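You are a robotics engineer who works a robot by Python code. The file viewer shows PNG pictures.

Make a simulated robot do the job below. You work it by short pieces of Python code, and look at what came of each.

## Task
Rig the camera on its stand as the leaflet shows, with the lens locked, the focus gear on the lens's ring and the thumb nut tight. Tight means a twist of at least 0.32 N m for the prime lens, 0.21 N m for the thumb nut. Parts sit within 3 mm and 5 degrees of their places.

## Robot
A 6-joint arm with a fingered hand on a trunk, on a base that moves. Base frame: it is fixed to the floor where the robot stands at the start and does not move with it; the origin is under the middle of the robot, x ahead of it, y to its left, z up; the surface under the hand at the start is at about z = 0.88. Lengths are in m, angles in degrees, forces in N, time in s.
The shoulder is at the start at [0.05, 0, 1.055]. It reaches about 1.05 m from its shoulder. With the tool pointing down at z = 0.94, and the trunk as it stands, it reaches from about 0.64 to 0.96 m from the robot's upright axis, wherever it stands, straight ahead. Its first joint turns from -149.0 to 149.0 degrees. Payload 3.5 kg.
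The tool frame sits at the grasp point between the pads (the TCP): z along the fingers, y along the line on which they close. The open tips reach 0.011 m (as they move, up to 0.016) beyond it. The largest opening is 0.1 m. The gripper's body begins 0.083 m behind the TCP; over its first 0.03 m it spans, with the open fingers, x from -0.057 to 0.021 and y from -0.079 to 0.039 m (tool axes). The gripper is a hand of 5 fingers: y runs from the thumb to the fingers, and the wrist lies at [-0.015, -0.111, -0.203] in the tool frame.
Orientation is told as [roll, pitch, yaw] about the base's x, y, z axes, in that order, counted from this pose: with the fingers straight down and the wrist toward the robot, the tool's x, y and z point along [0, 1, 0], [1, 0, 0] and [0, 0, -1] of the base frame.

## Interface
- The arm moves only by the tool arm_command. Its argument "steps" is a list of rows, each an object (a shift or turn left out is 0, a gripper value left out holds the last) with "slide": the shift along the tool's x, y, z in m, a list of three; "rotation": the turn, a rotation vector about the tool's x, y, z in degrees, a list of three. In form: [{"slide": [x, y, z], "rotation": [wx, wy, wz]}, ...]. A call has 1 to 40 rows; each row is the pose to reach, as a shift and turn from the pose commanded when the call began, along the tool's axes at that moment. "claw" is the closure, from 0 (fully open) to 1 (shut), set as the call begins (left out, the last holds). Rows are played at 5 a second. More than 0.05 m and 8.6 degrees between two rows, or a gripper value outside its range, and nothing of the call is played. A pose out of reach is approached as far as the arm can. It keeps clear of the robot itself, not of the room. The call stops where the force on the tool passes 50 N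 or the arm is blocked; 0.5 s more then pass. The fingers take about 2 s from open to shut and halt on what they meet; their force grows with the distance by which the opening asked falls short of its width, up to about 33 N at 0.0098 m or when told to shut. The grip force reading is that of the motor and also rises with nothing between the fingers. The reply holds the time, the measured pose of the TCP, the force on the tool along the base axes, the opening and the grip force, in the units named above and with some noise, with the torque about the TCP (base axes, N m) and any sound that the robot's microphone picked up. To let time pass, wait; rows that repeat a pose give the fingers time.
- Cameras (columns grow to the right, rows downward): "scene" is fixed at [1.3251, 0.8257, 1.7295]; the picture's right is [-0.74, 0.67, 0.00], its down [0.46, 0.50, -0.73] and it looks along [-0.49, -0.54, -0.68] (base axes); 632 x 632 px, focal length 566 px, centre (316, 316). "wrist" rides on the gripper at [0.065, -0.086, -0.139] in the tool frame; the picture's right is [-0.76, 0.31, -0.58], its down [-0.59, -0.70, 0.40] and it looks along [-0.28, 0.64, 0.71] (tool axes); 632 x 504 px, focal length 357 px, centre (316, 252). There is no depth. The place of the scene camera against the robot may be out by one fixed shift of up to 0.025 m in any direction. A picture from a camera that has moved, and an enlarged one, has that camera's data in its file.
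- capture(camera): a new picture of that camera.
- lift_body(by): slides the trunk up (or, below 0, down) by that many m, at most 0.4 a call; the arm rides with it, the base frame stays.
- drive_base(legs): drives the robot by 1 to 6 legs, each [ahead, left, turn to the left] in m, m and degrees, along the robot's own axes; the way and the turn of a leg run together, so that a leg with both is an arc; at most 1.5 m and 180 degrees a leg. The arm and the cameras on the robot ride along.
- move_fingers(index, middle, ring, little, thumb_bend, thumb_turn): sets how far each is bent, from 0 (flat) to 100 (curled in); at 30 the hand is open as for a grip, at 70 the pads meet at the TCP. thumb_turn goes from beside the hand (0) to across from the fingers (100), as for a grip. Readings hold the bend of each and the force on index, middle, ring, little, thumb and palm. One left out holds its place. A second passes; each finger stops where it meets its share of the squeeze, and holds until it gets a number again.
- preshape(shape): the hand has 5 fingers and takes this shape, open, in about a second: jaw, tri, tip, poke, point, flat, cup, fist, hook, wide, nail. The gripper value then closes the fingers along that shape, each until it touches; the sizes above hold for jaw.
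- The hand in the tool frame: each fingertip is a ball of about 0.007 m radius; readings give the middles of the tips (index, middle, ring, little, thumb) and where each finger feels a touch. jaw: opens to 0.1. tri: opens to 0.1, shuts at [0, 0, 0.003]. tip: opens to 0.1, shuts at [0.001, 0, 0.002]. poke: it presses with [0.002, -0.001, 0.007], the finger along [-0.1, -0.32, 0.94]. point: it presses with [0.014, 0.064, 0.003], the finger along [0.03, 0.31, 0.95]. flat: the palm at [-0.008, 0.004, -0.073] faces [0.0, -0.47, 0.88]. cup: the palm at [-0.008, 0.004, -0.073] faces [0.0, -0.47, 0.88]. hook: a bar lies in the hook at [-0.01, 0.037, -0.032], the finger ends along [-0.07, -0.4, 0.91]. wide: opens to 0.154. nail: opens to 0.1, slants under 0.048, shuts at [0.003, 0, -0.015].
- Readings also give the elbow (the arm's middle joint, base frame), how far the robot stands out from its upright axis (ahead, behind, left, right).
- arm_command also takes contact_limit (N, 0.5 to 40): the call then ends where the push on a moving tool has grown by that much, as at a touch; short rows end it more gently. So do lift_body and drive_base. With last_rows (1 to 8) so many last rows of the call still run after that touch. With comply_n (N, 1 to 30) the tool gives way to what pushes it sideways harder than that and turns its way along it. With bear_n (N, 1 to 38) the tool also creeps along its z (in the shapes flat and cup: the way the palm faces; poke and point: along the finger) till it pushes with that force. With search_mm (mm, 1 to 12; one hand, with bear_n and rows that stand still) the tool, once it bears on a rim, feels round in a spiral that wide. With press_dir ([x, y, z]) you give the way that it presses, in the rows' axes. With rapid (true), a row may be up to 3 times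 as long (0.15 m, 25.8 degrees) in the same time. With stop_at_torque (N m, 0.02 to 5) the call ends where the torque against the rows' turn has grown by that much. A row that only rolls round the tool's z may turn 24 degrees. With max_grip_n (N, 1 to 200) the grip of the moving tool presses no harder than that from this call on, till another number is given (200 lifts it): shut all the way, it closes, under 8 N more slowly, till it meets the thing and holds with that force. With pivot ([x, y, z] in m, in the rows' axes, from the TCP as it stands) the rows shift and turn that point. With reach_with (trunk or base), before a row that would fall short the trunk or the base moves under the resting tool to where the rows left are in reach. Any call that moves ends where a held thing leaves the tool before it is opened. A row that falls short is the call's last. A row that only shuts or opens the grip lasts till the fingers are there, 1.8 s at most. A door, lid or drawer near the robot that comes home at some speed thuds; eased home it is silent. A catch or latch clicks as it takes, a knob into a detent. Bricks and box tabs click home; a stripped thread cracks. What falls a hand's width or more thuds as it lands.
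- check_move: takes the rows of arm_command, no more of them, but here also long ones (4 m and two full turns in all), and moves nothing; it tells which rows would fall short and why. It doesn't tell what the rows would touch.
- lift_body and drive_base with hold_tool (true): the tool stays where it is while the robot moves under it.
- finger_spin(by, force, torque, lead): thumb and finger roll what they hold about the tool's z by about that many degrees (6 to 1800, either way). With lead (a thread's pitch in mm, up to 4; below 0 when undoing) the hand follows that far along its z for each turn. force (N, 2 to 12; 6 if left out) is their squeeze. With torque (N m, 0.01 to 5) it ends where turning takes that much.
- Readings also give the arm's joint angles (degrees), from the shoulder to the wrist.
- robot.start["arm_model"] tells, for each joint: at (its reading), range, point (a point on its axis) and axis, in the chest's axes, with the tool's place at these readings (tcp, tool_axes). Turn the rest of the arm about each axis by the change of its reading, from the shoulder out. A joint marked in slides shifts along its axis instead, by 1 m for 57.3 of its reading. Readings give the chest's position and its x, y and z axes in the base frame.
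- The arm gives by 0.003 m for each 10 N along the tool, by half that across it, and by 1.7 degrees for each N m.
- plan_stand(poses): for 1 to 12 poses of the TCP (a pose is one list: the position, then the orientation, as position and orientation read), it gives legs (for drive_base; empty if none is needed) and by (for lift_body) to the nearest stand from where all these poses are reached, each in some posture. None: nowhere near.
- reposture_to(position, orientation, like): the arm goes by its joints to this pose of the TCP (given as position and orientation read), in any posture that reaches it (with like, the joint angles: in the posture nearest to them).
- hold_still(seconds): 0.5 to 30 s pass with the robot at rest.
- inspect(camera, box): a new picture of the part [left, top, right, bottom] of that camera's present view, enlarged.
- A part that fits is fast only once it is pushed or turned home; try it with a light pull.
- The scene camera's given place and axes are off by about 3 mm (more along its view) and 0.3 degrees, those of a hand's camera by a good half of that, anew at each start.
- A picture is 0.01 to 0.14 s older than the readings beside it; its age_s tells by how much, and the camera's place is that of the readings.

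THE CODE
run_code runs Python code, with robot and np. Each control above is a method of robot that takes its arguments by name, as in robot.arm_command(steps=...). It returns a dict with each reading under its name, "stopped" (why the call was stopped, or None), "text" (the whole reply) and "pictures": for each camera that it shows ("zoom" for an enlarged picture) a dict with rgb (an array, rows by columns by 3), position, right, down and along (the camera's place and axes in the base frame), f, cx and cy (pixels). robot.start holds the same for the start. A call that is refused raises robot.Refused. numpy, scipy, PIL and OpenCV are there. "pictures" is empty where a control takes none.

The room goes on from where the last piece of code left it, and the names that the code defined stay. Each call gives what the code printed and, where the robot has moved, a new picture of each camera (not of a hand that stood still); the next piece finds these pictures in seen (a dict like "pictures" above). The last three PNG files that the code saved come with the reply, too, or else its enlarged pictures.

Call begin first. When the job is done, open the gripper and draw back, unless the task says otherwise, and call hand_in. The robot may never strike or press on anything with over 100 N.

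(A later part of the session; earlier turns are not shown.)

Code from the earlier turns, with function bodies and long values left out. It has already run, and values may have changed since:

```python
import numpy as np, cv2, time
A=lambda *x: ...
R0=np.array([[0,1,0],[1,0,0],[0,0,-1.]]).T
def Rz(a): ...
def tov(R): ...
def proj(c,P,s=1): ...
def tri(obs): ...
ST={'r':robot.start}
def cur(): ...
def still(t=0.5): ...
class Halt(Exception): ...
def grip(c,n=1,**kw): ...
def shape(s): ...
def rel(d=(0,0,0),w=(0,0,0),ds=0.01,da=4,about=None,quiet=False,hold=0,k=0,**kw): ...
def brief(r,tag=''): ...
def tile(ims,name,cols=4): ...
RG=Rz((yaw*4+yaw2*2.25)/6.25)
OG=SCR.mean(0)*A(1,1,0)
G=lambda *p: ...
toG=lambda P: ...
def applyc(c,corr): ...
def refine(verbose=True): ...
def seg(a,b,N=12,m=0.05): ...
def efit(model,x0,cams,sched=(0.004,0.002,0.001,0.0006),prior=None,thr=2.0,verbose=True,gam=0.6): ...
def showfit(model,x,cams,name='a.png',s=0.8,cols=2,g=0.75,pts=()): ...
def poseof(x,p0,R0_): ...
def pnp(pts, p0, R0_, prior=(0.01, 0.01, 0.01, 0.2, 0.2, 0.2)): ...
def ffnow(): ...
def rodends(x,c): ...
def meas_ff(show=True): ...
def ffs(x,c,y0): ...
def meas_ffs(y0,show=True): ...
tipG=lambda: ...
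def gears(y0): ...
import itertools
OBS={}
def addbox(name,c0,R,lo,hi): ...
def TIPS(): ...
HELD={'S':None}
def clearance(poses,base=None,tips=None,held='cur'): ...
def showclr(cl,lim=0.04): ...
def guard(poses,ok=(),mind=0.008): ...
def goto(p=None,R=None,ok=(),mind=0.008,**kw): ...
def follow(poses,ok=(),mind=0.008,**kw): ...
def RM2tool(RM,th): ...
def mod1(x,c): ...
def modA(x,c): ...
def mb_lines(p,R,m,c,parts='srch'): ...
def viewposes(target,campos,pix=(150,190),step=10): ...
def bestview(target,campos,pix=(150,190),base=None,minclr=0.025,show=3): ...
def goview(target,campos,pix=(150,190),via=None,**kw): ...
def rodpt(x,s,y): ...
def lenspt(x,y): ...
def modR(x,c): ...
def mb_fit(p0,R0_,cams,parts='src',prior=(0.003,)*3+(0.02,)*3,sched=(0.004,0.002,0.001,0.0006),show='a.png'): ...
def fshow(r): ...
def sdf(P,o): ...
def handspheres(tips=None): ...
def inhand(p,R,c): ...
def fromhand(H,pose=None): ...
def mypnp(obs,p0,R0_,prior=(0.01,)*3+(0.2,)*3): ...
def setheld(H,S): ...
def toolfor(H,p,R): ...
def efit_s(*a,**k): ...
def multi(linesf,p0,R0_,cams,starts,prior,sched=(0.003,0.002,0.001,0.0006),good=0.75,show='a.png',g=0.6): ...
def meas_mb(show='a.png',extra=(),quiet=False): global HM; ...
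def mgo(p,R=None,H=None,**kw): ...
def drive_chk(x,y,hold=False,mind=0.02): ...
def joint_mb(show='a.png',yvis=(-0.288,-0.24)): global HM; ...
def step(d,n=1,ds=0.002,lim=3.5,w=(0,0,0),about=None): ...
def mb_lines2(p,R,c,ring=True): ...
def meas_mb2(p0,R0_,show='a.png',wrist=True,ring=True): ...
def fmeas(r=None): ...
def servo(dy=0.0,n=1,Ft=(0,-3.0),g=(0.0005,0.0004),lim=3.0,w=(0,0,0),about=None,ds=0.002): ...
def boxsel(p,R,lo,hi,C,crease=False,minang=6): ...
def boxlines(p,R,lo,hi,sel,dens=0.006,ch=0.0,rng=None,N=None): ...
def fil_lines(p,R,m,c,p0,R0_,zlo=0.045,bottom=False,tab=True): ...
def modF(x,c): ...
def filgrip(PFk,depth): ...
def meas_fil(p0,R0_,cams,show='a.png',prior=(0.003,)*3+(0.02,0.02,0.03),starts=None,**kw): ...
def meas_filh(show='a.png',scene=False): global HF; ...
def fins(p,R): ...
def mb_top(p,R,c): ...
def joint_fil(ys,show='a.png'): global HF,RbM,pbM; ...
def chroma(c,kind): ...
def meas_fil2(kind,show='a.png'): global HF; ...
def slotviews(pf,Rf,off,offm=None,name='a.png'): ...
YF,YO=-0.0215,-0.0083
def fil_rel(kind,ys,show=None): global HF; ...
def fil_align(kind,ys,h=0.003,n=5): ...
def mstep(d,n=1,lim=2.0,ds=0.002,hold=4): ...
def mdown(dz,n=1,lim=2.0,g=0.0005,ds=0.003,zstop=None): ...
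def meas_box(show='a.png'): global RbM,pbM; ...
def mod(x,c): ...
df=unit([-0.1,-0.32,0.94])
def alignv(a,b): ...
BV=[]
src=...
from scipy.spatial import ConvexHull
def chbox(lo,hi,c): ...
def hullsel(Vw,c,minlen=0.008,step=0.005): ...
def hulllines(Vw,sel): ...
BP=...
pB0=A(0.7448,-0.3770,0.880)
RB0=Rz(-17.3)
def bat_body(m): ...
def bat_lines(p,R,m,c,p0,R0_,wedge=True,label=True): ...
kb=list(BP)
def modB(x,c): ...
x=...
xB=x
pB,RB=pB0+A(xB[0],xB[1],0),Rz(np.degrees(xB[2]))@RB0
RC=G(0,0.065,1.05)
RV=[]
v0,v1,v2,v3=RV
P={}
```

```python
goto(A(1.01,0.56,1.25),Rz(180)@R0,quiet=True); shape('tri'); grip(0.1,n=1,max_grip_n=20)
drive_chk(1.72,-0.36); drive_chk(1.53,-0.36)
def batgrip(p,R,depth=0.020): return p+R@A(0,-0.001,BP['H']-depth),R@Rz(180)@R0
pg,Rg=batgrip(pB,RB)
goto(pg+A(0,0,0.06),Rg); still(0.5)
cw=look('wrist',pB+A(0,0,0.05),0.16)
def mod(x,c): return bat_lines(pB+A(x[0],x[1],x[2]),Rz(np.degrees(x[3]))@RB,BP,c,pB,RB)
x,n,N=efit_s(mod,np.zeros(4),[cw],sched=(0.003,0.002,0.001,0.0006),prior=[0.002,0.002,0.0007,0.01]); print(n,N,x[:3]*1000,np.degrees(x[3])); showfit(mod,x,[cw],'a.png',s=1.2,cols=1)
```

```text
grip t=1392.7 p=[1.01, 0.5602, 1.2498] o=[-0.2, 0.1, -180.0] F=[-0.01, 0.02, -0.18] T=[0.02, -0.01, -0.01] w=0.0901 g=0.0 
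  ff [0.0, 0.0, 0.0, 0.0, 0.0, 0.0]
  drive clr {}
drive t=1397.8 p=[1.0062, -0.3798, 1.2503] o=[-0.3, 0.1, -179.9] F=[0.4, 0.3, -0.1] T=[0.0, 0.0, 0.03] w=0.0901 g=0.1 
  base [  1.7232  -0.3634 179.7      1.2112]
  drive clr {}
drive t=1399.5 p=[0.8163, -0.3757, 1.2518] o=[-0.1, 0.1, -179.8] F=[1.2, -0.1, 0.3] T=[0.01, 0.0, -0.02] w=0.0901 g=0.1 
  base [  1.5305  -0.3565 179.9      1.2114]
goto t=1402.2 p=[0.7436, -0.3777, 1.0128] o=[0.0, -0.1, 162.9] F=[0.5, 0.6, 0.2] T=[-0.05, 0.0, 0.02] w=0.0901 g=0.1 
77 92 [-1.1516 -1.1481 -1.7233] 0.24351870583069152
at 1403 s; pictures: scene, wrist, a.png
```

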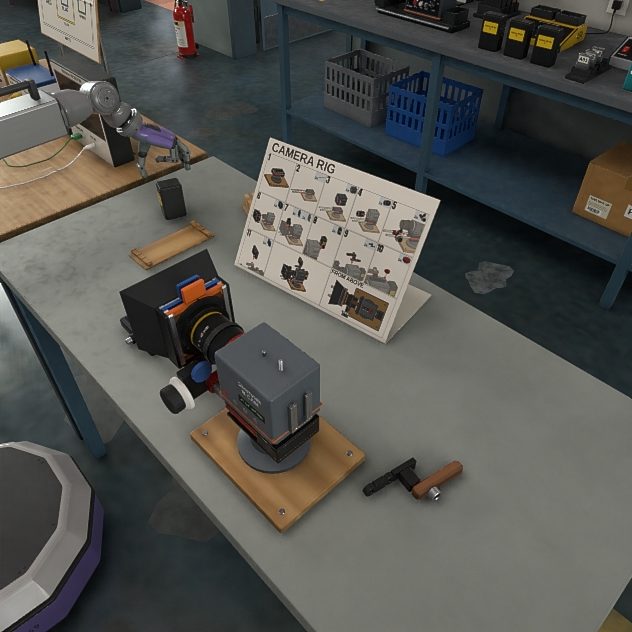

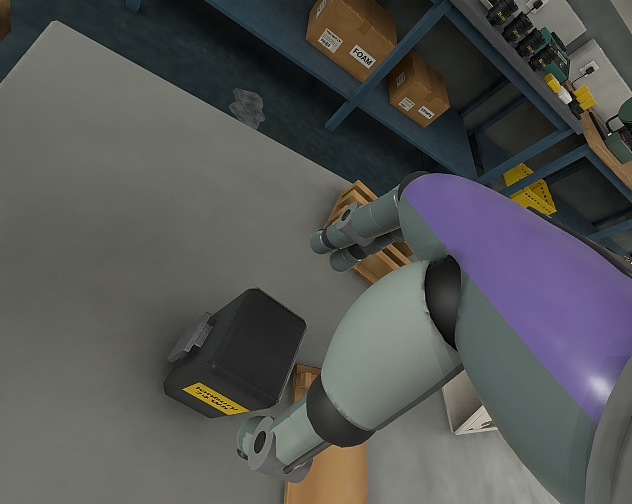

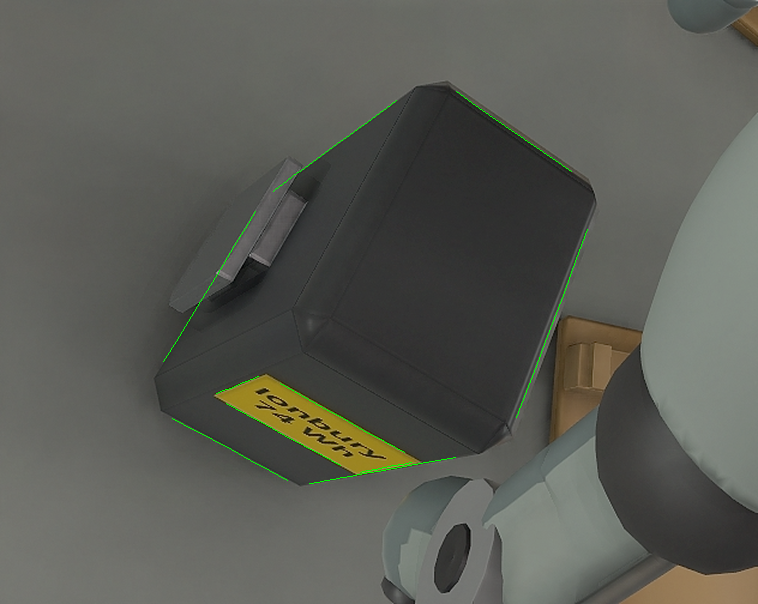

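```python
fshow(ST['r'])
pBw,RBw=pB+x[:3],Rz(np.degrees(x[3]))@RB
grip(0.22,n=1); fshow(ST['r'])
pg,Rg=batgrip(pBw,RBw,0.015)
r=goto(pg,Rg,ok=('battery',),contact_limit=3,ds=0.008)
if not r['stopped']:
    r=grip(1,n=6,max_grip_n=5); fshow(r)
    r=grip(1,n=4,max_grip_n=14); r=grip(1,n=4,max_grip_n=24); fshow(r)
    r=rel((0,0,0.015),ds=0.003,hold=5); fshow(r)
```

```text
tips [[0.0077, 0.0516, 0.0008], [-0.0088, 0.052, 0.0042], [-0.0229, -0.0162, -0.0414], [-0.0341, -0.0161, -0.0491], [-0.0006, -0.0534, 0.0036]] bend [34.0, 34.0, 94.0, 96.0, 34.0, 98.0] ff [0.1, 0.0, 0.0, 0.0, 0.0, 0.1] tri
grip t=1403.8 p=[0.7436, -0.3776, 1.0131] o=[0.0, -0.1, 162.9] F=[0.01, -0.05, -0.26] T=[0.0, 0.03, 0.01] w=0.0746 g=0.1 
  ff [0.1, 0.0, 0.1, 0.0, 0.1, 0.0]
  tips [[0.0086, 0.0441, 0.0029], [-0.0102, 0.0453, 0.0037], [-0.0241, -0.0173, -0.0411], [-0.033, -0.016, -0.0484], [0.0004, -0.0476, 0.0037]] bend [40.0, 39.0, 94.0, 96.0, 38.0, 99.0] ff [0.1, 0.0, 0.1, 0.0, 0.1, 0.0] tri
goto t=1406.8 p=[0.7439, -0.3796, 0.9563] o=[-0.1, 0.2, 163.5] F=[-0.2, 0.0, 0.0] T=[0.06, 0.01, -0.01] w=0.0746 g=0.0 
grip t=1409.2 p=[0.7438, -0.3796, 0.9565] o=[-0.1, 0.2, 163.5] F=[-0.58, 0.15, 0.03] T=[-0.03, 0.01, -0.01] w=0.0529 g=4.6 touch: [[0.0088, 0.028, 0.0042], [-0.0086, 0.0282, 0.0042], -, -, [0.0009, -0.0302, 0.0029]]
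  ff [3.2, 3.0, 0.0, 0.0, 6.0, 0.0]
  tips [[0.0087, 0.0337, 0.0037], [-0.0089, 0.0335, 0.0044], [-0.0223, -0.0195, -0.0505], [-0.0327, -0.0181, -0.0597], [-0.0002, -0.0358, 0.0032]] bend [49.0, 49.0, 100.0, 100.0, 48.0, 100.0] ff [3.2, 3.0, 0.0, 0.0, 6.0, 0.0] tri
grip t=1410.1 p=[0.7439, -0.3795, 0.9564] o=[-0.1, 0.2, 163.5] F=[-0.14, 0.27, -0.01] T=[-0.01, -0.07, 0.01] w=0.0515 g=13.9 touch: [[0.0096, 0.0278, 0.0038], [-0.0093, 0.0278, 0.004], -, -, [-0.0002, -0.0295, 0.003]]
  ff [8.1, 7.3, 0.0, 0.0, 15.3, 0.0]
grip t=1411.0 p=[0.7437, -0.3797, 0.9568] o=[-0.1, 0.3, 163.5] F=[-0.28, -0.01, 0.6] T=[-0.04, -0.09, 0.03] w=0.0501 g=24.5 touch: [[0.0096, 0.0285, 0.0037], [-0.0086, 0.028, 0.0039], -, -, [0.0003, -0.0294, 0.0034]]
  ff [13.2, 11.0, 0.1, 0.1, 23.6, 0.0]
  tips [[0.0092, 0.0317, 0.004], [-0.0093, 0.0315, 0.0035], [-0.0221, -0.0189, -0.0541], [-0.0321, -0.0169, -0.0617], [0.0001, -0.0347, 0.003]] bend [50.0, 50.0, 100.0, 100.0, 50.0, 100.0] ff [13.2, 11.0, 0.1, 0.1, 23.6, 0.0] tri
rel t=1413.1 p=[0.7423, -0.3791, 0.9716] o=[-0.1, 0.2, 163.5] F=[0.1, -0.12, -4.63] T=[-0.01, 0.01, 0.0] w=0.0498 g=24.4 touch: [[0.0084, 0.0275, 0.0041], [-0.0095, 0.0267, 0.004], -, -, [-0.0004, -0.031, 0.0024]]
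  tips [[0.0092, 0.0317, 0.004], [-0.0093, 0.0315, 0.0035], [-0.0233, -0.0188, -0.0551], [-0.0321, -0.0169, -0.0617], [0.0008, -0.0343, 0.0042]] bend [50.0, 50.0, 100.0, 100.0, 50.0, 100.0] ff [12.5, 10.8, 0.0, 0.1, 23.2, 0.0] tri
at 1413 s; pictures: scene, wrist
```

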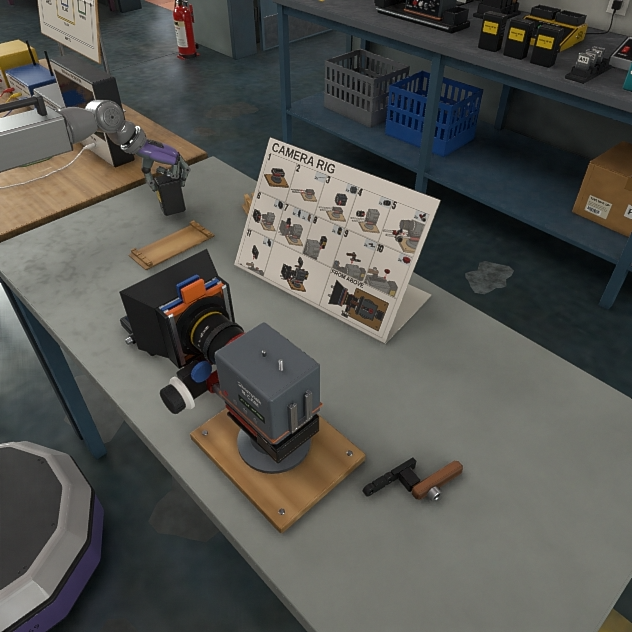

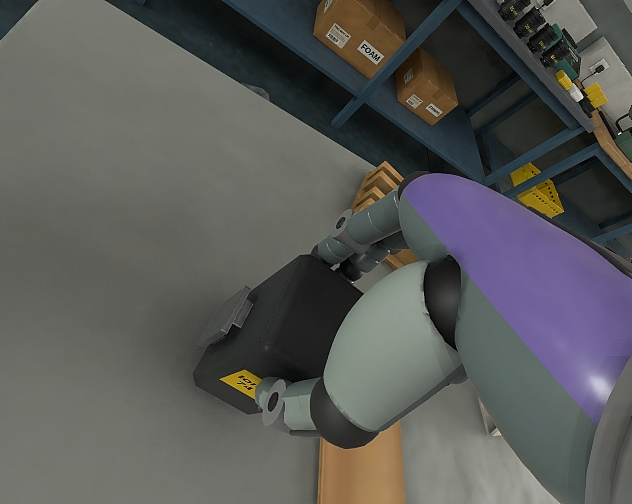

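```python
HB=(Rg.T@(pBw-pg),Rg.T@RBw)
BS=np.array([(x,y,z,0.003) for x in(-0.026,0,0.026) for y in(-0.02,0.02) for z in(0.003,0.047,0.091)]+[(x,-0.028,z,0.003) for x in(-0.011,0.011) for z in(0.014,0.05)])
setheld(HB,BS); OBS.pop('battery')
rel((0,0,0.06),ds=0.015,quiet=True)
goto(A(0.82,-0.36,1.19),Rz(181.6)@R0,ds=0.02,quiet=True)
drive_chk(1.55,0.30)
mgo((0.86,0.47,1.11),RG,H=HB,ds=0.02,quiet=True)
drive_chk(1.69,0.30,hold=True)
mgo(G(0,0.11,1.10),RG,H=HB,ds=0.02); still(0.5)
def meas_bat(show='a.png'):
    global HB
    p0,R0_=fromhand(HB); co=refine(False); cw0=look('wrist',p0+R0_@A(0,-0.005,0.05),0.14); cw=applyc(cw0,co); cs=look('scene',p0+R0_@A(0,0,0.05),0.14)
    def mod(x,c):
        p,R=poseof(x,p0,R0_); off=x[6:9] if c['cam']=='wrist' else np.zeros(3); L=bat_lines(p+off,R,BP,c,p0,R0_,wedge=False)
        if c['cam']=='wrist':
            m=BP; W=lambda L:p+off+np.array(L)@R.T
            L+=[W(seg((-m['w'],m['yo'],m['z1']),(-m['w'],m['yo'],m['z2']),8,0.1))]
        return L
    x,n,N=efit_s(mod,np.zeros(9),[cw,cs],sched=(0.003,0.002,0.001,0.0006),prior=[0.002]*3+[0.02]*3+[0.0007]*3)
    p,R=poseof(x,p0,R0_); HB=inhand(p+x[6:9],R,cw); setheld(HB,BS)
    if show: showfit(mod,x,[cw,cs],show,s=1.1,g=0.5)
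    print('  bat',n,N,'off',(x[6:]*1000).round(1),'G',(toG(p)*1000).round(1),'rot',tov(RG.T@R).round(2),'tip',(toG(p+R@A(0,BP['yo'],0.01))*1000).round(1),'TCP in B',(-HB[1].T@HB[0]*1000).round(1)); return p,R
p,R=meas_bat()
```

```text
drive clr {}
drive t=1420.6 p=[0.843, 0.2921, 1.1906] o=[-0.1, 0.0, -178.5] F=[0.0, -0.7, -5.0] T=[-0.06, 0.0, 0.0] w=0.0484 g=23.9 touch: [[0.0089, 0.0279, 0.003], [-0.0093, 0.0282, 0.0042], -, -, [0.0004, -0.0304, 0.0042]]
  base [  1.5534   0.291  179.3      1.2099]
  drive clr {}
drive t=1427.2 p=[0.8611, 0.4699, 1.1888] o=[0.0, 0.0, -178.5] F=[0.8, 1.0, -5.4] T=[0.01, 0.03, -0.03] w=0.0464 g=24.2 touch: [[0.0085, 0.0283, 0.0037], [-0.0074, 0.028, 0.0041], -, -, [0.0021, -0.0303, 0.0039]]
  base [  1.6896   0.3021 179.3      1.211 ]
goto t=1429.7 p=[1.0007, 0.4766, 1.1796] o=[0.0, 0.0, -178.5] F=[0.5, -0.1, -4.4] T=[0.01, -0.01, 0.01] w=0.0464 g=23.8 touch: [[0.0087, 0.0278, 0.0034], [-0.0079, 0.0279, 0.0045], -, -, [0.0007, -0.0301, 0.0029]]
  bat 123 192 off [-0.1 -1.6  0.5] G [   1.2  109.3 1101.7] rot [-0.99  0.89  0.32] tip [   1.6   78.3 1112.2] TCP in B [-0.9  0.1 76.8]
at 1430 s; pictures: scene, wrist, a.png
```

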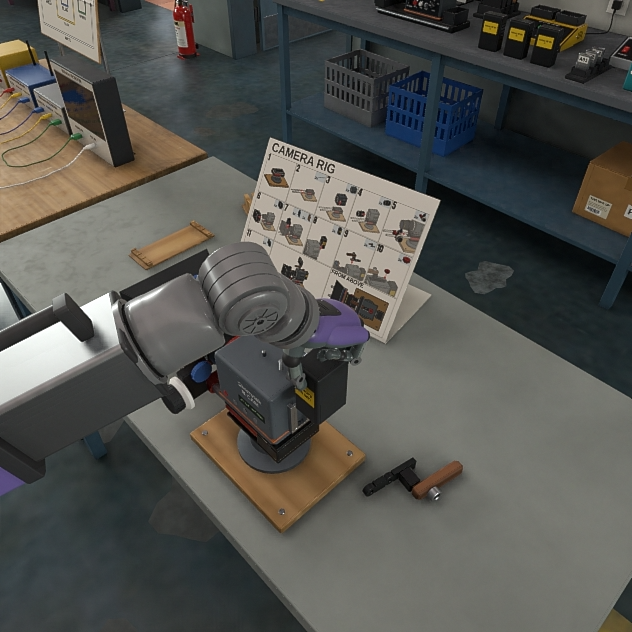

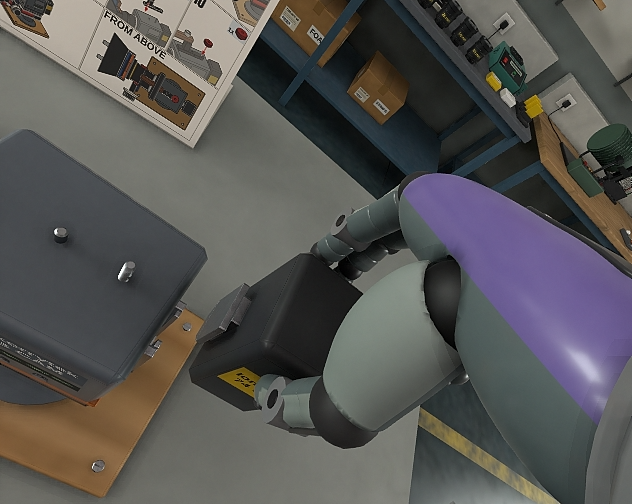

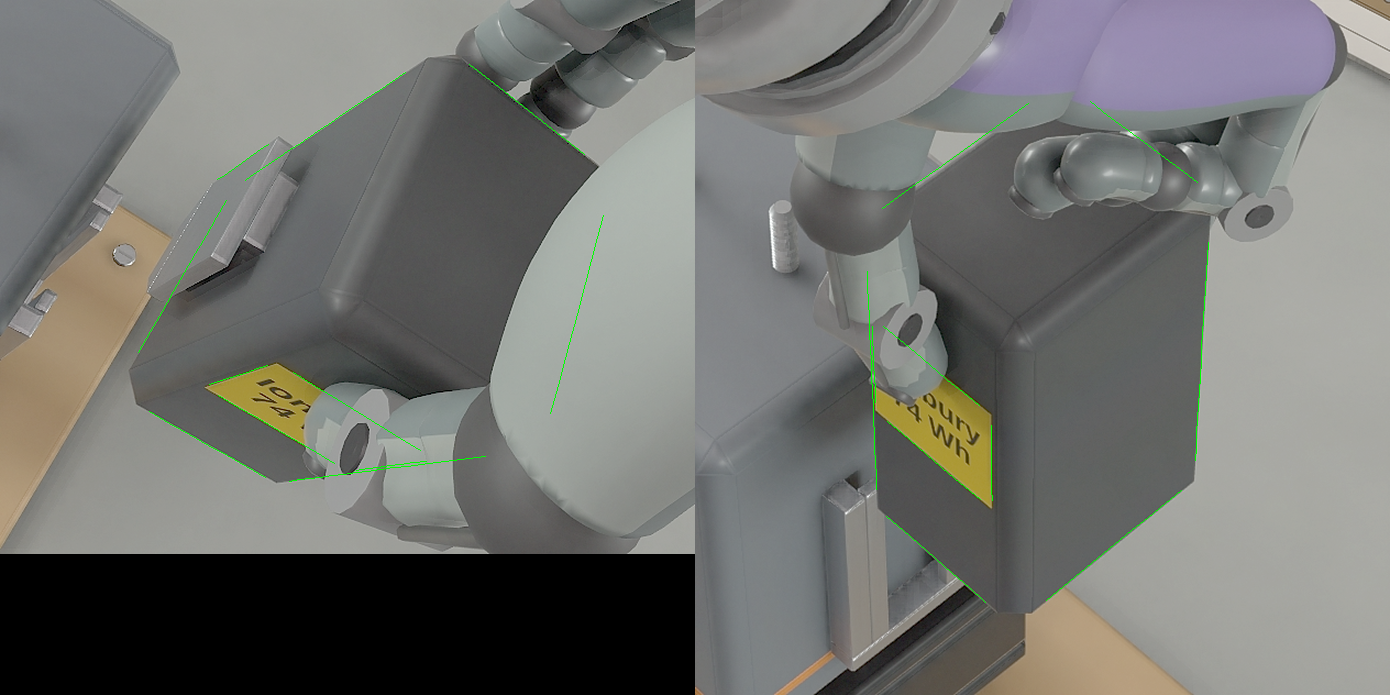

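```python
tip=p+R@A(0,BP['yo'],0.01); w=tov(RG.T@R)
rel(G(-0.0003,0.0645,1.082)-tip,RG@(A(-0.5,0,0)-w),about=tip,ds=0.004,hold=2,quiet=True,contact_limit=3)
r=still(1); F0=A(r['mean force']); p,R=meas_bat(None)
tip=p+R@A(0,BP['yo'],0.01); w=tov(RG.T@R); e=toG(tip)
rel(RG@A(-0.7*(e[0]+0.0003),0,0),0.7*RG@(A(-0.5,0,0)-w),about=tip,hold=4,quiet=True)
step((0,-0.001,0),9,lim=0.9)
p,R=meas_bat()
```

```text
bat 124 192 off [-1.2 -2.  -0.2] G [   0.8   96.9 1071.8] rot [-0.55 -0.28  0.27] tip [   0.9   65.8 1082.2] TCP in B [-0.8 -0.9 77.8]
  G [  -2.4   92.5 1149.3] dF [ 0.2 -0.  -0.1] T [0.   0.   0.03]  []
  G [  -3.7   92.5 1149. ] dF [ 0.3 -0.1 -0.1] T [ 0.02 -0.    0.  ]  []
  G [  -2.8   91.6 1148.6] dF [ 0.4 -0.1  0.2] T [-0.   -0.01 -0.01]  []
  G [  -3.4   90.3 1149.7] dF [-0.1  0.1  0.1] T [-0.01  0.   -0.01]  []
  G [  -2.    90.9 1149.7] dF [-0.   0.8  0.1] T [ 0.05 -0.01 -0.01]  []
  G [  -3.2   89.4 1148.2] dF [ 0.4  1.6 -0.3] T [0.08 0.03 0.06]  []
  bat 124 192 off [ 0.4 -0.5  1.4] G [  -1.9   92.4 1070.2] rot [ 0.73  0.39 -0.05] tip [  -1.9   61.1 1079.8] TCP in B [-2.4 -1.3 76.7]
at 1441 s; pictures: scene, wrist, a.png
```

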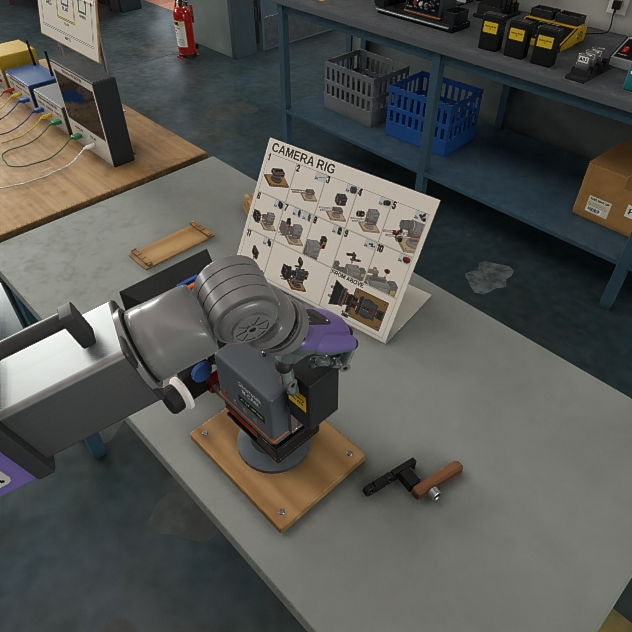

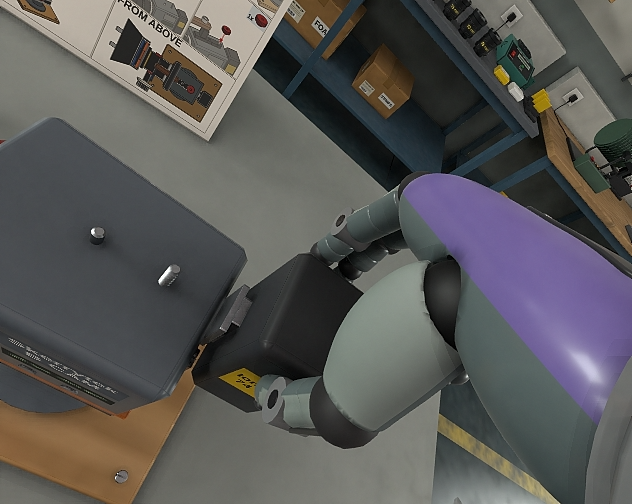

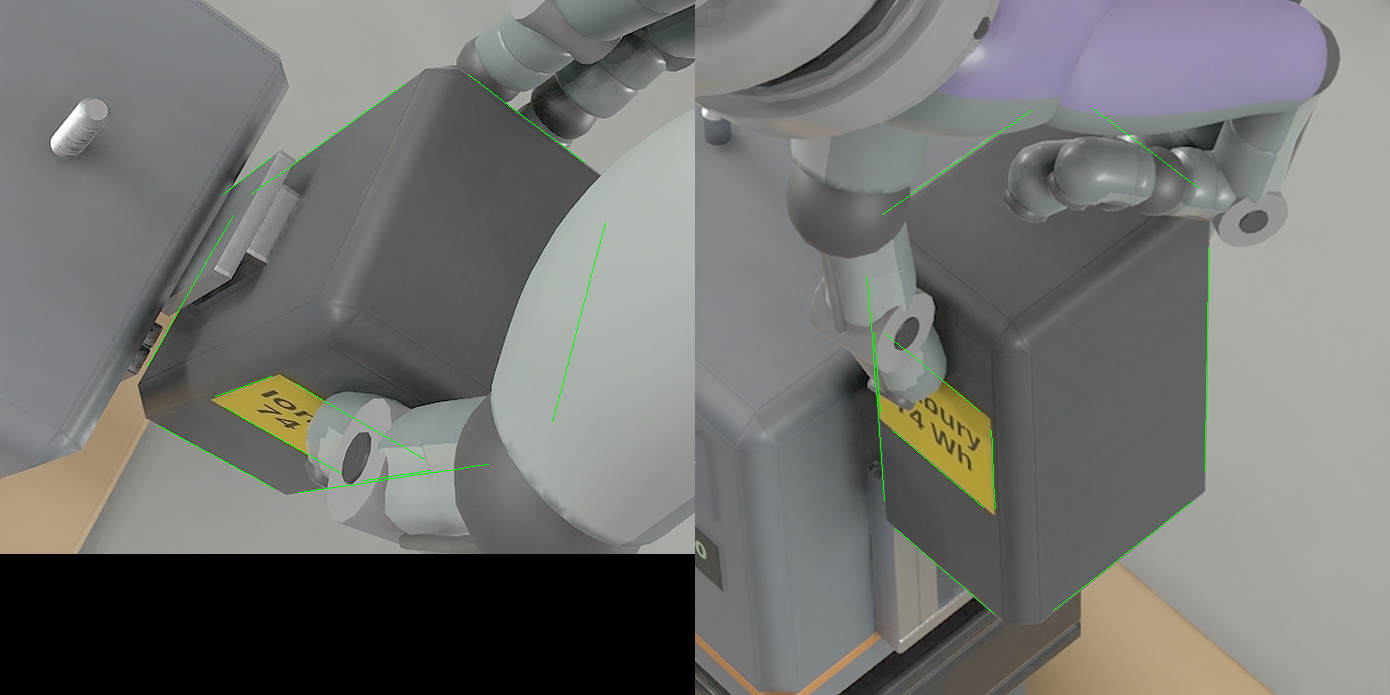

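```python
rel(RG@A(0.0013,0.0003,0),RG@A(-0.8,-0.3,0),about=G(0,0.06,1.10),hold=4,quiet=True)
def gdown(dz,n=1,Ft=(0,0),lim=3.0,g=0.0004,ds=0.002,H=None,pt=(0,0,0),dead=0.25):
    for i in range(n):
        F=fmeas()-RG.T@F0; e=F[:2]-A(Ft); c=np.clip(e*g,-0.001,0.001)*(np.abs(e)>dead)
        r=rel(RG@A(c[0],c[1],dz),ds=ds,hold=4,quiet=True); F=fmeas()-RG.T@F0
        P=cur()[0] if H is None else fromhand(H)[0]+fromhand(H)[1]@A(pt)
        hd=[l for l in r['text'].split('\n') if 'heard' in l]
        print('  G',(toG(P)*1000).round(1),'dF',F.round(1),'T',(RG.T@A(r['torque'])).round(2),r['stopped'] or '',hd)
        if r['stopped'] or F[2]>lim or np.abs(F[:2]).max()>lim+2 or hd: return False
    return True
ok=gdown(-0.003,9,Ft=(0,0.8),lim=3,H=HB,pt=(0,BP['yo'],0.01))
p,R=meas_bat()
```

```text
G [   0.    60.9 1078.6] dF [0.2 0.7 0.2] T [ 0.04 -0.01  0.  ]  []
  G [   0.7   59.5 1076.5] dF [0.2 0.9 0.3] T [ 0.04 -0.   -0.02]  []
  G [   0.2   60.9 1073.3] dF [1.1 1.4 0.3] T [ 0.04 -0.04  0.03]  []
  G [   0.8   60.3 1069.8] dF [-0.   1.6  0.9] T [-0.01  0.03 -0.03]  []
  G [  -0.4   60.1 1067.8] dF [0.3 0.5 0.1] T [-0.02  0.   -0.01]  []
  G [   0.6   60.2 1064.9] dF [-0.   0.6  0. ] T [0.   0.04 0.  ]  []
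  G [  -0.1   59.6 1060.8] dF [-0.3  0.6  0.1] T [ 0.02  0.02 -0.01]  []
  G [  -0.3   60.2 1056.6] dF [-0.1  0.6  0.6] T [ 0.04 -0.01  0.03]  []
  G [   0.7   59.9 1054.3] dF [ 0.2  0.9 -0.1] T [ 0.03 -0.01  0.  ]  []
  bat 117 192 off [-0.7 -1.2 -0.6] G [   0.5   92.7 1044.7] rot [-0.38  0.12 -0.04] tip [   0.5   61.5 1054.9] TCP in B [-1.1 -1.7 76.9]
at 1454 s; pictures: scene, wrist, a.png
```

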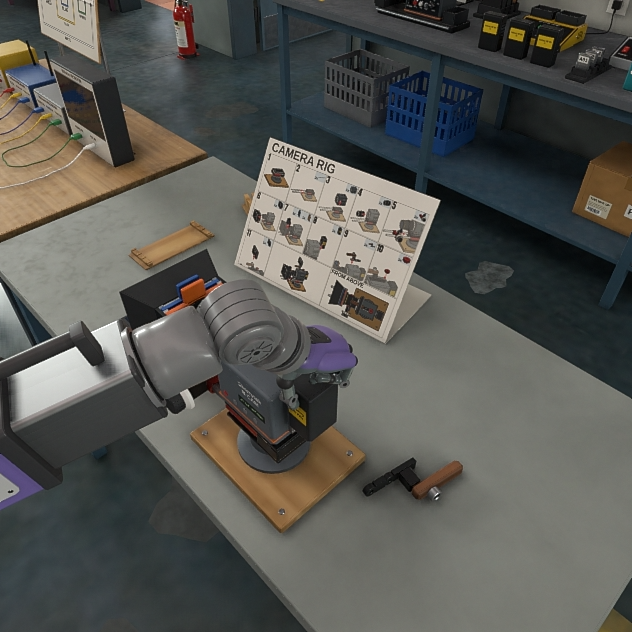

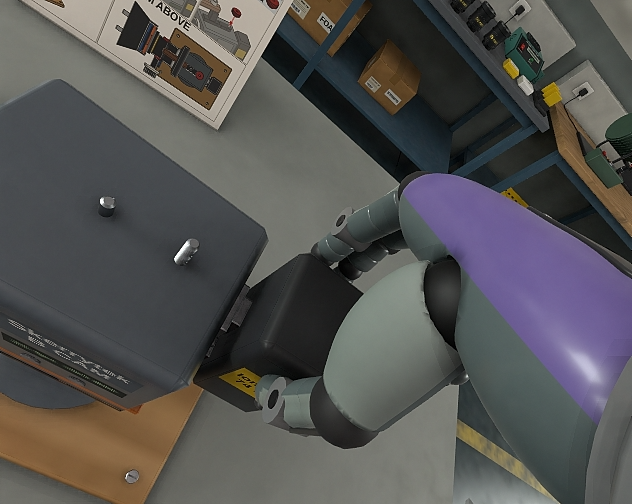

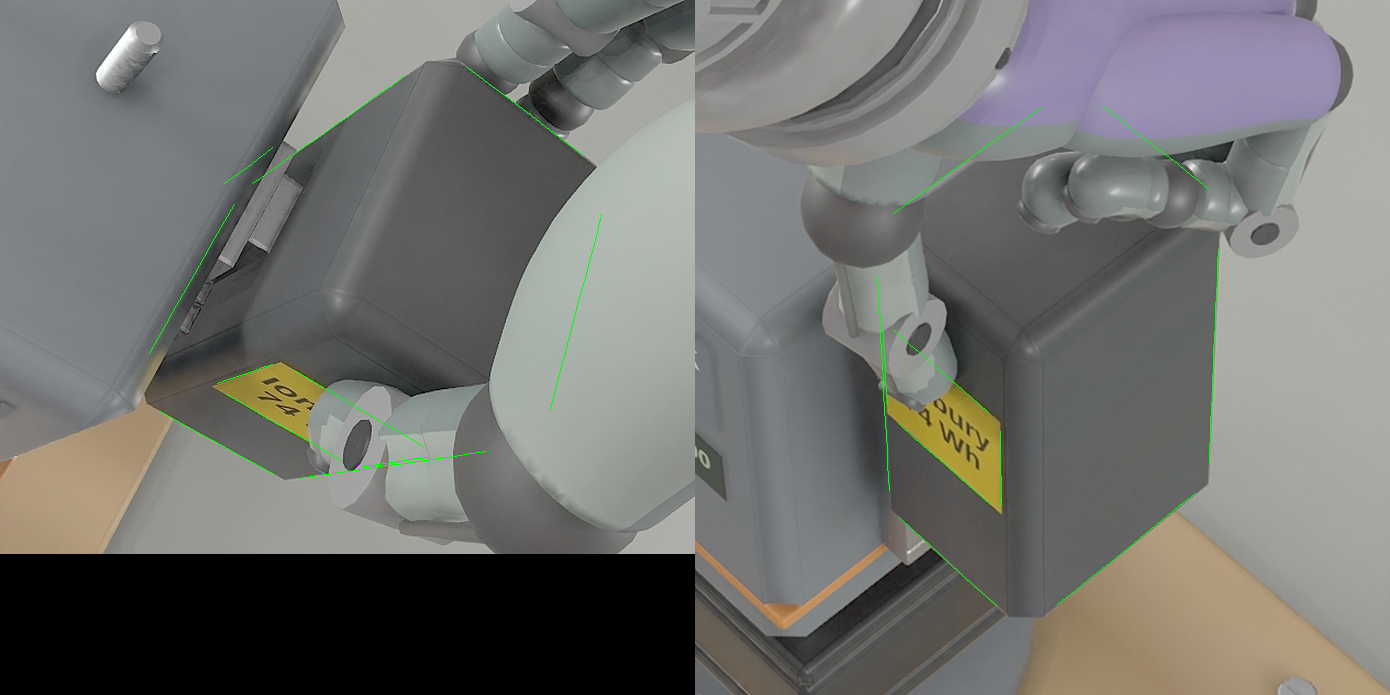

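```python
print(showclr(clearance([(cur()[0]-A(0,0,0.036),cur()[1])],held=None),0.03))
ok=gdown(-0.005,6,Ft=(0,0.2),lim=3,H=HB,pt=(0,BP['yo'],0.01))
if ok: ok=gdown(-0.0015,12,Ft=(0,0.0),lim=13,H=HB,pt=(0,BP['yo'],0.01))
p,R=meas_bat()
```

```text
{'body': (3, 'finger0')}
  G [  -0.9   59.7 1051. ] dF [ 0.2  0.4 -0.1] T [-0.02  0.04  0.  ]  []
  G [  -1.8   59.8 1044.3] dF [0.3 0.4 0.4] T [0.02 0.04 0.03]  []
  G [  -1.1   60.5 1039.9] dF [0.1 0.3 0.2] T [-0.03  0.04  0.  ]  []
  G [  -1.4   59.7 1035. ] dF [0.4 0.7 0. ] T [0.01 0.05 0.03]  []
  G [   0.1   60.2 1030.4] dF [0.  0.3 0.5] T [ 0.01 -0.01  0.02]  []
  G [   0.8   60.7 1026.5] dF [0.3 0.4 0.1] T [0.01 0.01 0.  ]  []
  G [  -0.5   61.2 1023.8] dF [-0.7  0.6  0.5] T [0.04 0.01 0.01]  []
  G [  -0.5   60.3 1021.4] dF [ 0.1 -0.2  0.2] T [ 0.01 -0.    0.01]  []
  G [  -0.6   61.6 1019.6] dF [0.1 0.1 0.9] T [ 0.01 -0.    0.02]  []
  G [  -0.7   61.9 1019.1] dF [ 0.2 -0.8  3.3] T [-0.04 -0.01 -0.01]  []
  G [  -0.7   61.  1020.1] dF [-1.2  0.5  6.7] T [-0.02  0.03 -0.03]  []
  G [  -0.5   59.4 1020.1] dF [-1.1 -1.  12.4] T [-0.01  0.    0.04]  ['heard: snap']
  bat 99 192 off [-0.1 -0.9  0.4] G [  -0.5   92.6 1009.9] rot [0.06 0.11 0.23] tip [  -0.4   61.3 1019.9] TCP in B [-0.7 -1.4 76.9]
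at 1470 s; pictures: scene, wrist, a.png
```

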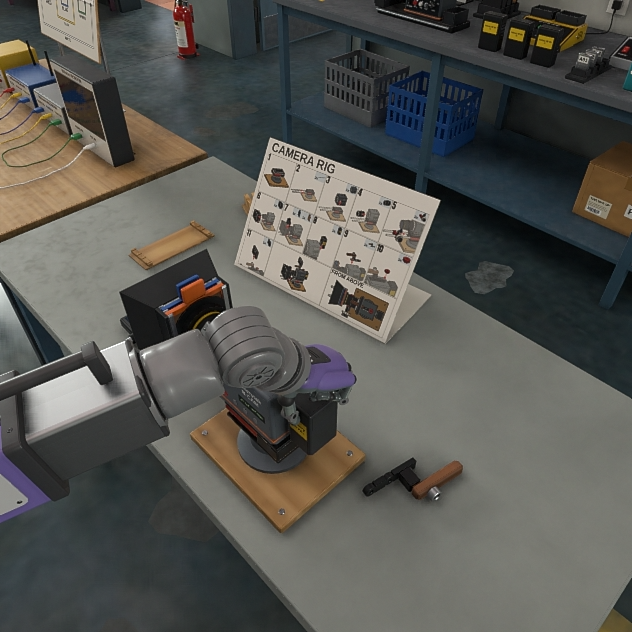

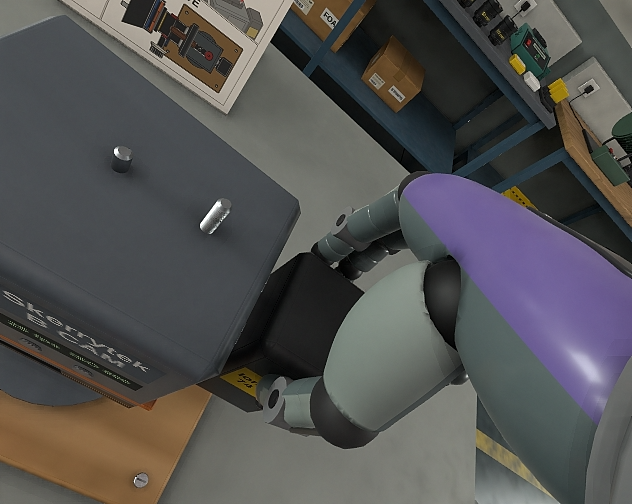

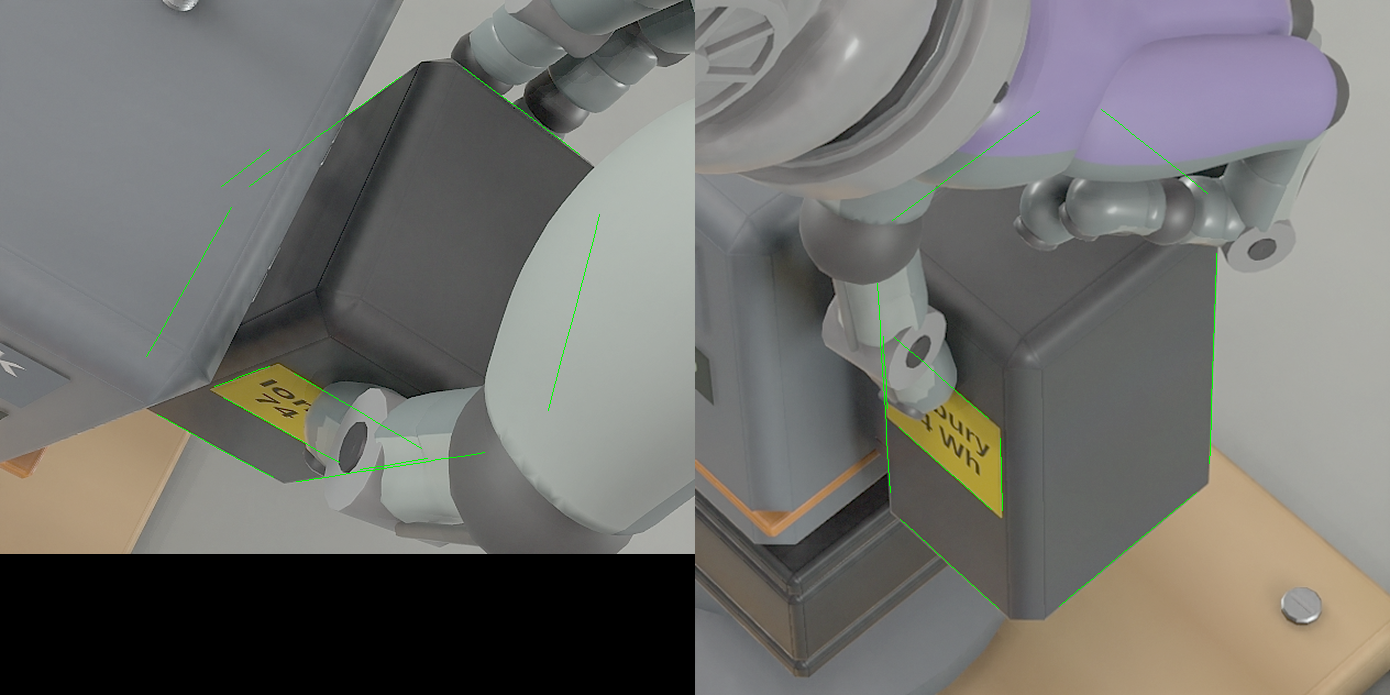

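```python
for i in range(9):
    gdown(0.001,1,lim=99,H=HB,pt=(0,BP['yo'],0.01))
    if (fmeas()-RG.T@F0)[2]<-3.0: break
p,R=meas_bat(None)
for i in range(5):
    gdown(-0.001,1,lim=99,H=HB,pt=(0,BP['yo'],0.01))
    if (fmeas()-RG.T@F0)[2]>3.0: break
grip(1,n=3,max_grip_n=8); grip(0.22,n=3,max_grip_n=20); HELD['S']=None
addbox('battery',OG,RG,(-0.03,0.06,1.008),(0.03,0.116,1.105))
rel((0,0,0.04),ds=0.008,contact_limit=3,quiet=True); rel((0,0,0.10),quiet=True)
goto(A(1.0,0.2,1.26),quiet=True)
z=look('scene',G(0,0.05,1.06),0.2,'a.png',1.2)
```

```text
G [  -0.9   59.4 1020.1] dF [-0.7 -0.4 11.6] T [ 0.02 -0.02  0.05]  []
  G [  -1.1   59.3 1020.2] dF [1.  0.4 9.4] T [0.   0.   0.04]  []
  G [  -0.9   59.4 1020.3] dF [-0.1 -0.6  6.8] T [0.01 0.03 0.06]  []
  G [  -1.1   59.5 1020.5] dF [2.4 0.4 4.4] T [ 0.01 -0.06  0.11]  []
  G [  -1.2   60.  1020.7] dF [-0.5  0.6  1.8] T [ 0.01 -0.05  0.1 ]  []
  G [  -1.2   60.1 1020.9] dF [-0.6  0.6 -0.7] T [ 0.04 -0.06  0.12]  []
  G [  -1.4   60.3 1021.1] dF [ 1.8 -1.  -4.1] T [ 0.04 -0.03  0.13]  []
  bat 98 192 off [-0.3 -0.9  0.2] G [  -0.3   92.7 1010.3] rot [0.07 0.08 0.18] tip [  -0.2   61.5 1020.2] TCP in B [-2.1 -1.6 77.6]
  G [   0.2   60.5 1020.3] dF [ 0.6  0.4 -1.9] T [ 0.03 -0.02  0.1 ]  []
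  G [   0.4   60.6 1020.1] dF [-1.8 -0.2  0.9] T [ 0.05 -0.02  0.14]  []
  G [   0.3   60.6 1020. ] dF [ 0.2 -1.3  3.8] T [ 0.04 -0.03  0.14]  []
grip t=1481.9 p=[0.9983, 0.4571, 1.0875] o=[0.2, 0.6, -178.8] F=[0.09, -2.13, -0.81] T=[-0.03, 0.08, 0.1] w=0.052 g=8.4 touch: [[0.0089, 0.0282, 0.0035], [-0.0095, 0.0282, 0.0043], -, -, [0.0006, -0.0298, 0.003]]
  ff [6.3, 5.2, 0.0, 0.0, 11.2, 0.0]
grip t=1484.7 p=[0.9985, 0.4583, 1.0881] o=[0.2, 0.6, -178.9] F=[0.11, -0.35, -0.66] T=[-0.01, 0.04, -0.03] w=0.0782 g=0.1 
  ff [0.1, 0.0, 0.0, 0.0, 0.0, 0.1]
at 1493 s; pictures: scene, wrist, a.png
```

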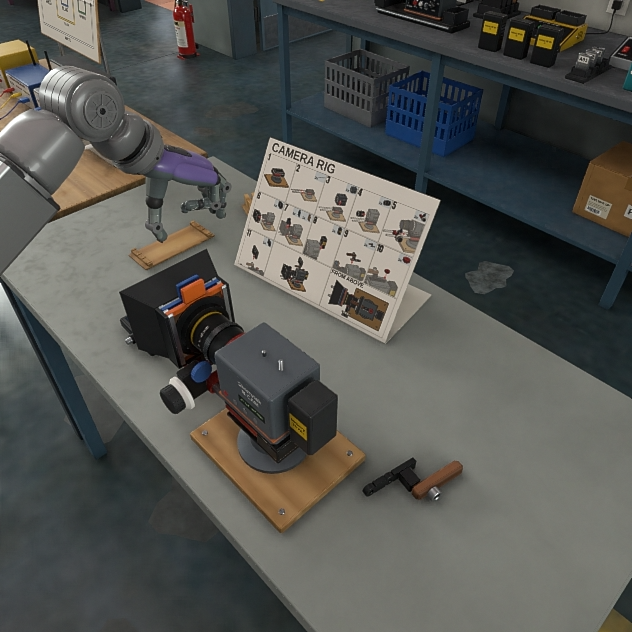

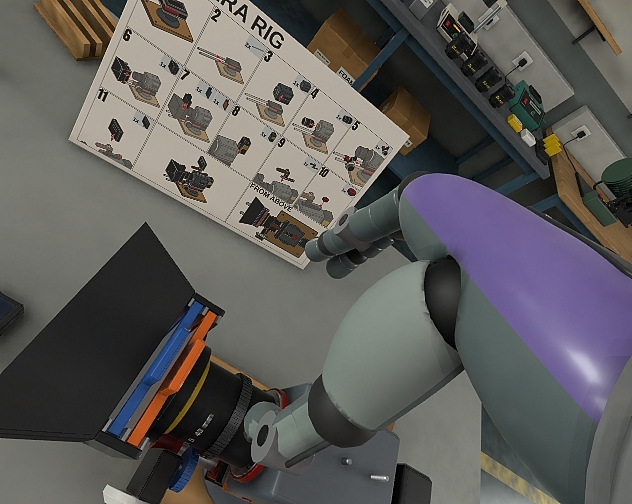

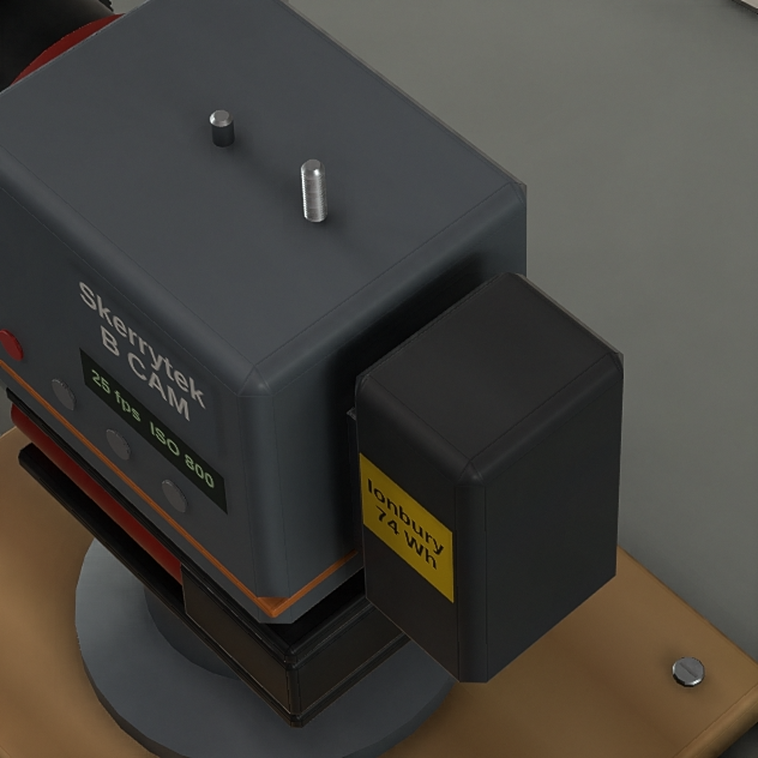

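```python
pb,Rb=meas_box(None); pbM,RbM=pb,Rb
shape('poke'); still(0.5); tipc=TIPS()[0]; print(tipc)
Rv=Rz(181.6)@R0; Rv=alignv(Rv@df,A(0,0,-1))@Rv
for ys in(YO,YF):
    top=pbM+RbM@A(0,ys,0.0850)-A(0.0003,0.0006,0.0006)
    p=top+A(0,0,0.007)-Rv@tipc
    goto(p+A(0,0,0.03),Rv,quiet=True); goto(p+A(0,0,0.006),Rv,ok=('tabs',),ds=0.005,quiet=True,contact_limit=2)
    r=still(1); F0=A(r['mean force'])
    step((0,0,-0.002),5,lim=1.0)
    gdown(-0.0015,9,lim=12,g=0.0003); brief(ST['r'])
    rel((0,0,0.012),ds=0.003,quiet=True); rel((0,0,0.02),quiet=True)
pb,Rb=meas_box()
```

```text
box 77 87 G [   0.7 -171.4 1052.7] rot [ 1.49  0.34 -1.11] clamp [  -0.1 -182.2  967.4]
[ 0.0031  0.0018 -0.0006]
Traceback (most recent call last):
  File "code215", line 7, in <module>
    goto(p+A(0,0,0.03),Rv,quiet=True); goto(p+A(0,0,0.006),Rv,ok=('tabs',),ds=0.005,quiet=True,contact_limit=2)
                                       ~~~~^^^^^^^^^^^^^^^^^^^^^^^^^^^^^^^^^^^^^^^^^^^^^^^^^^^^^^^^^^^^^^^^^^^^
Halt: check_move: row 1 (row 1: joint 3 at its end (1 is at the shoulder); short by 0.023 m and 0.0 degrees; the last pose is in reach with the trunk moved by -0.05 m; with reach_with the robot looks for a place from which the rows are in reach)
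at 1497 s; pictures: scene, wrist, 2052_zoom.png
```

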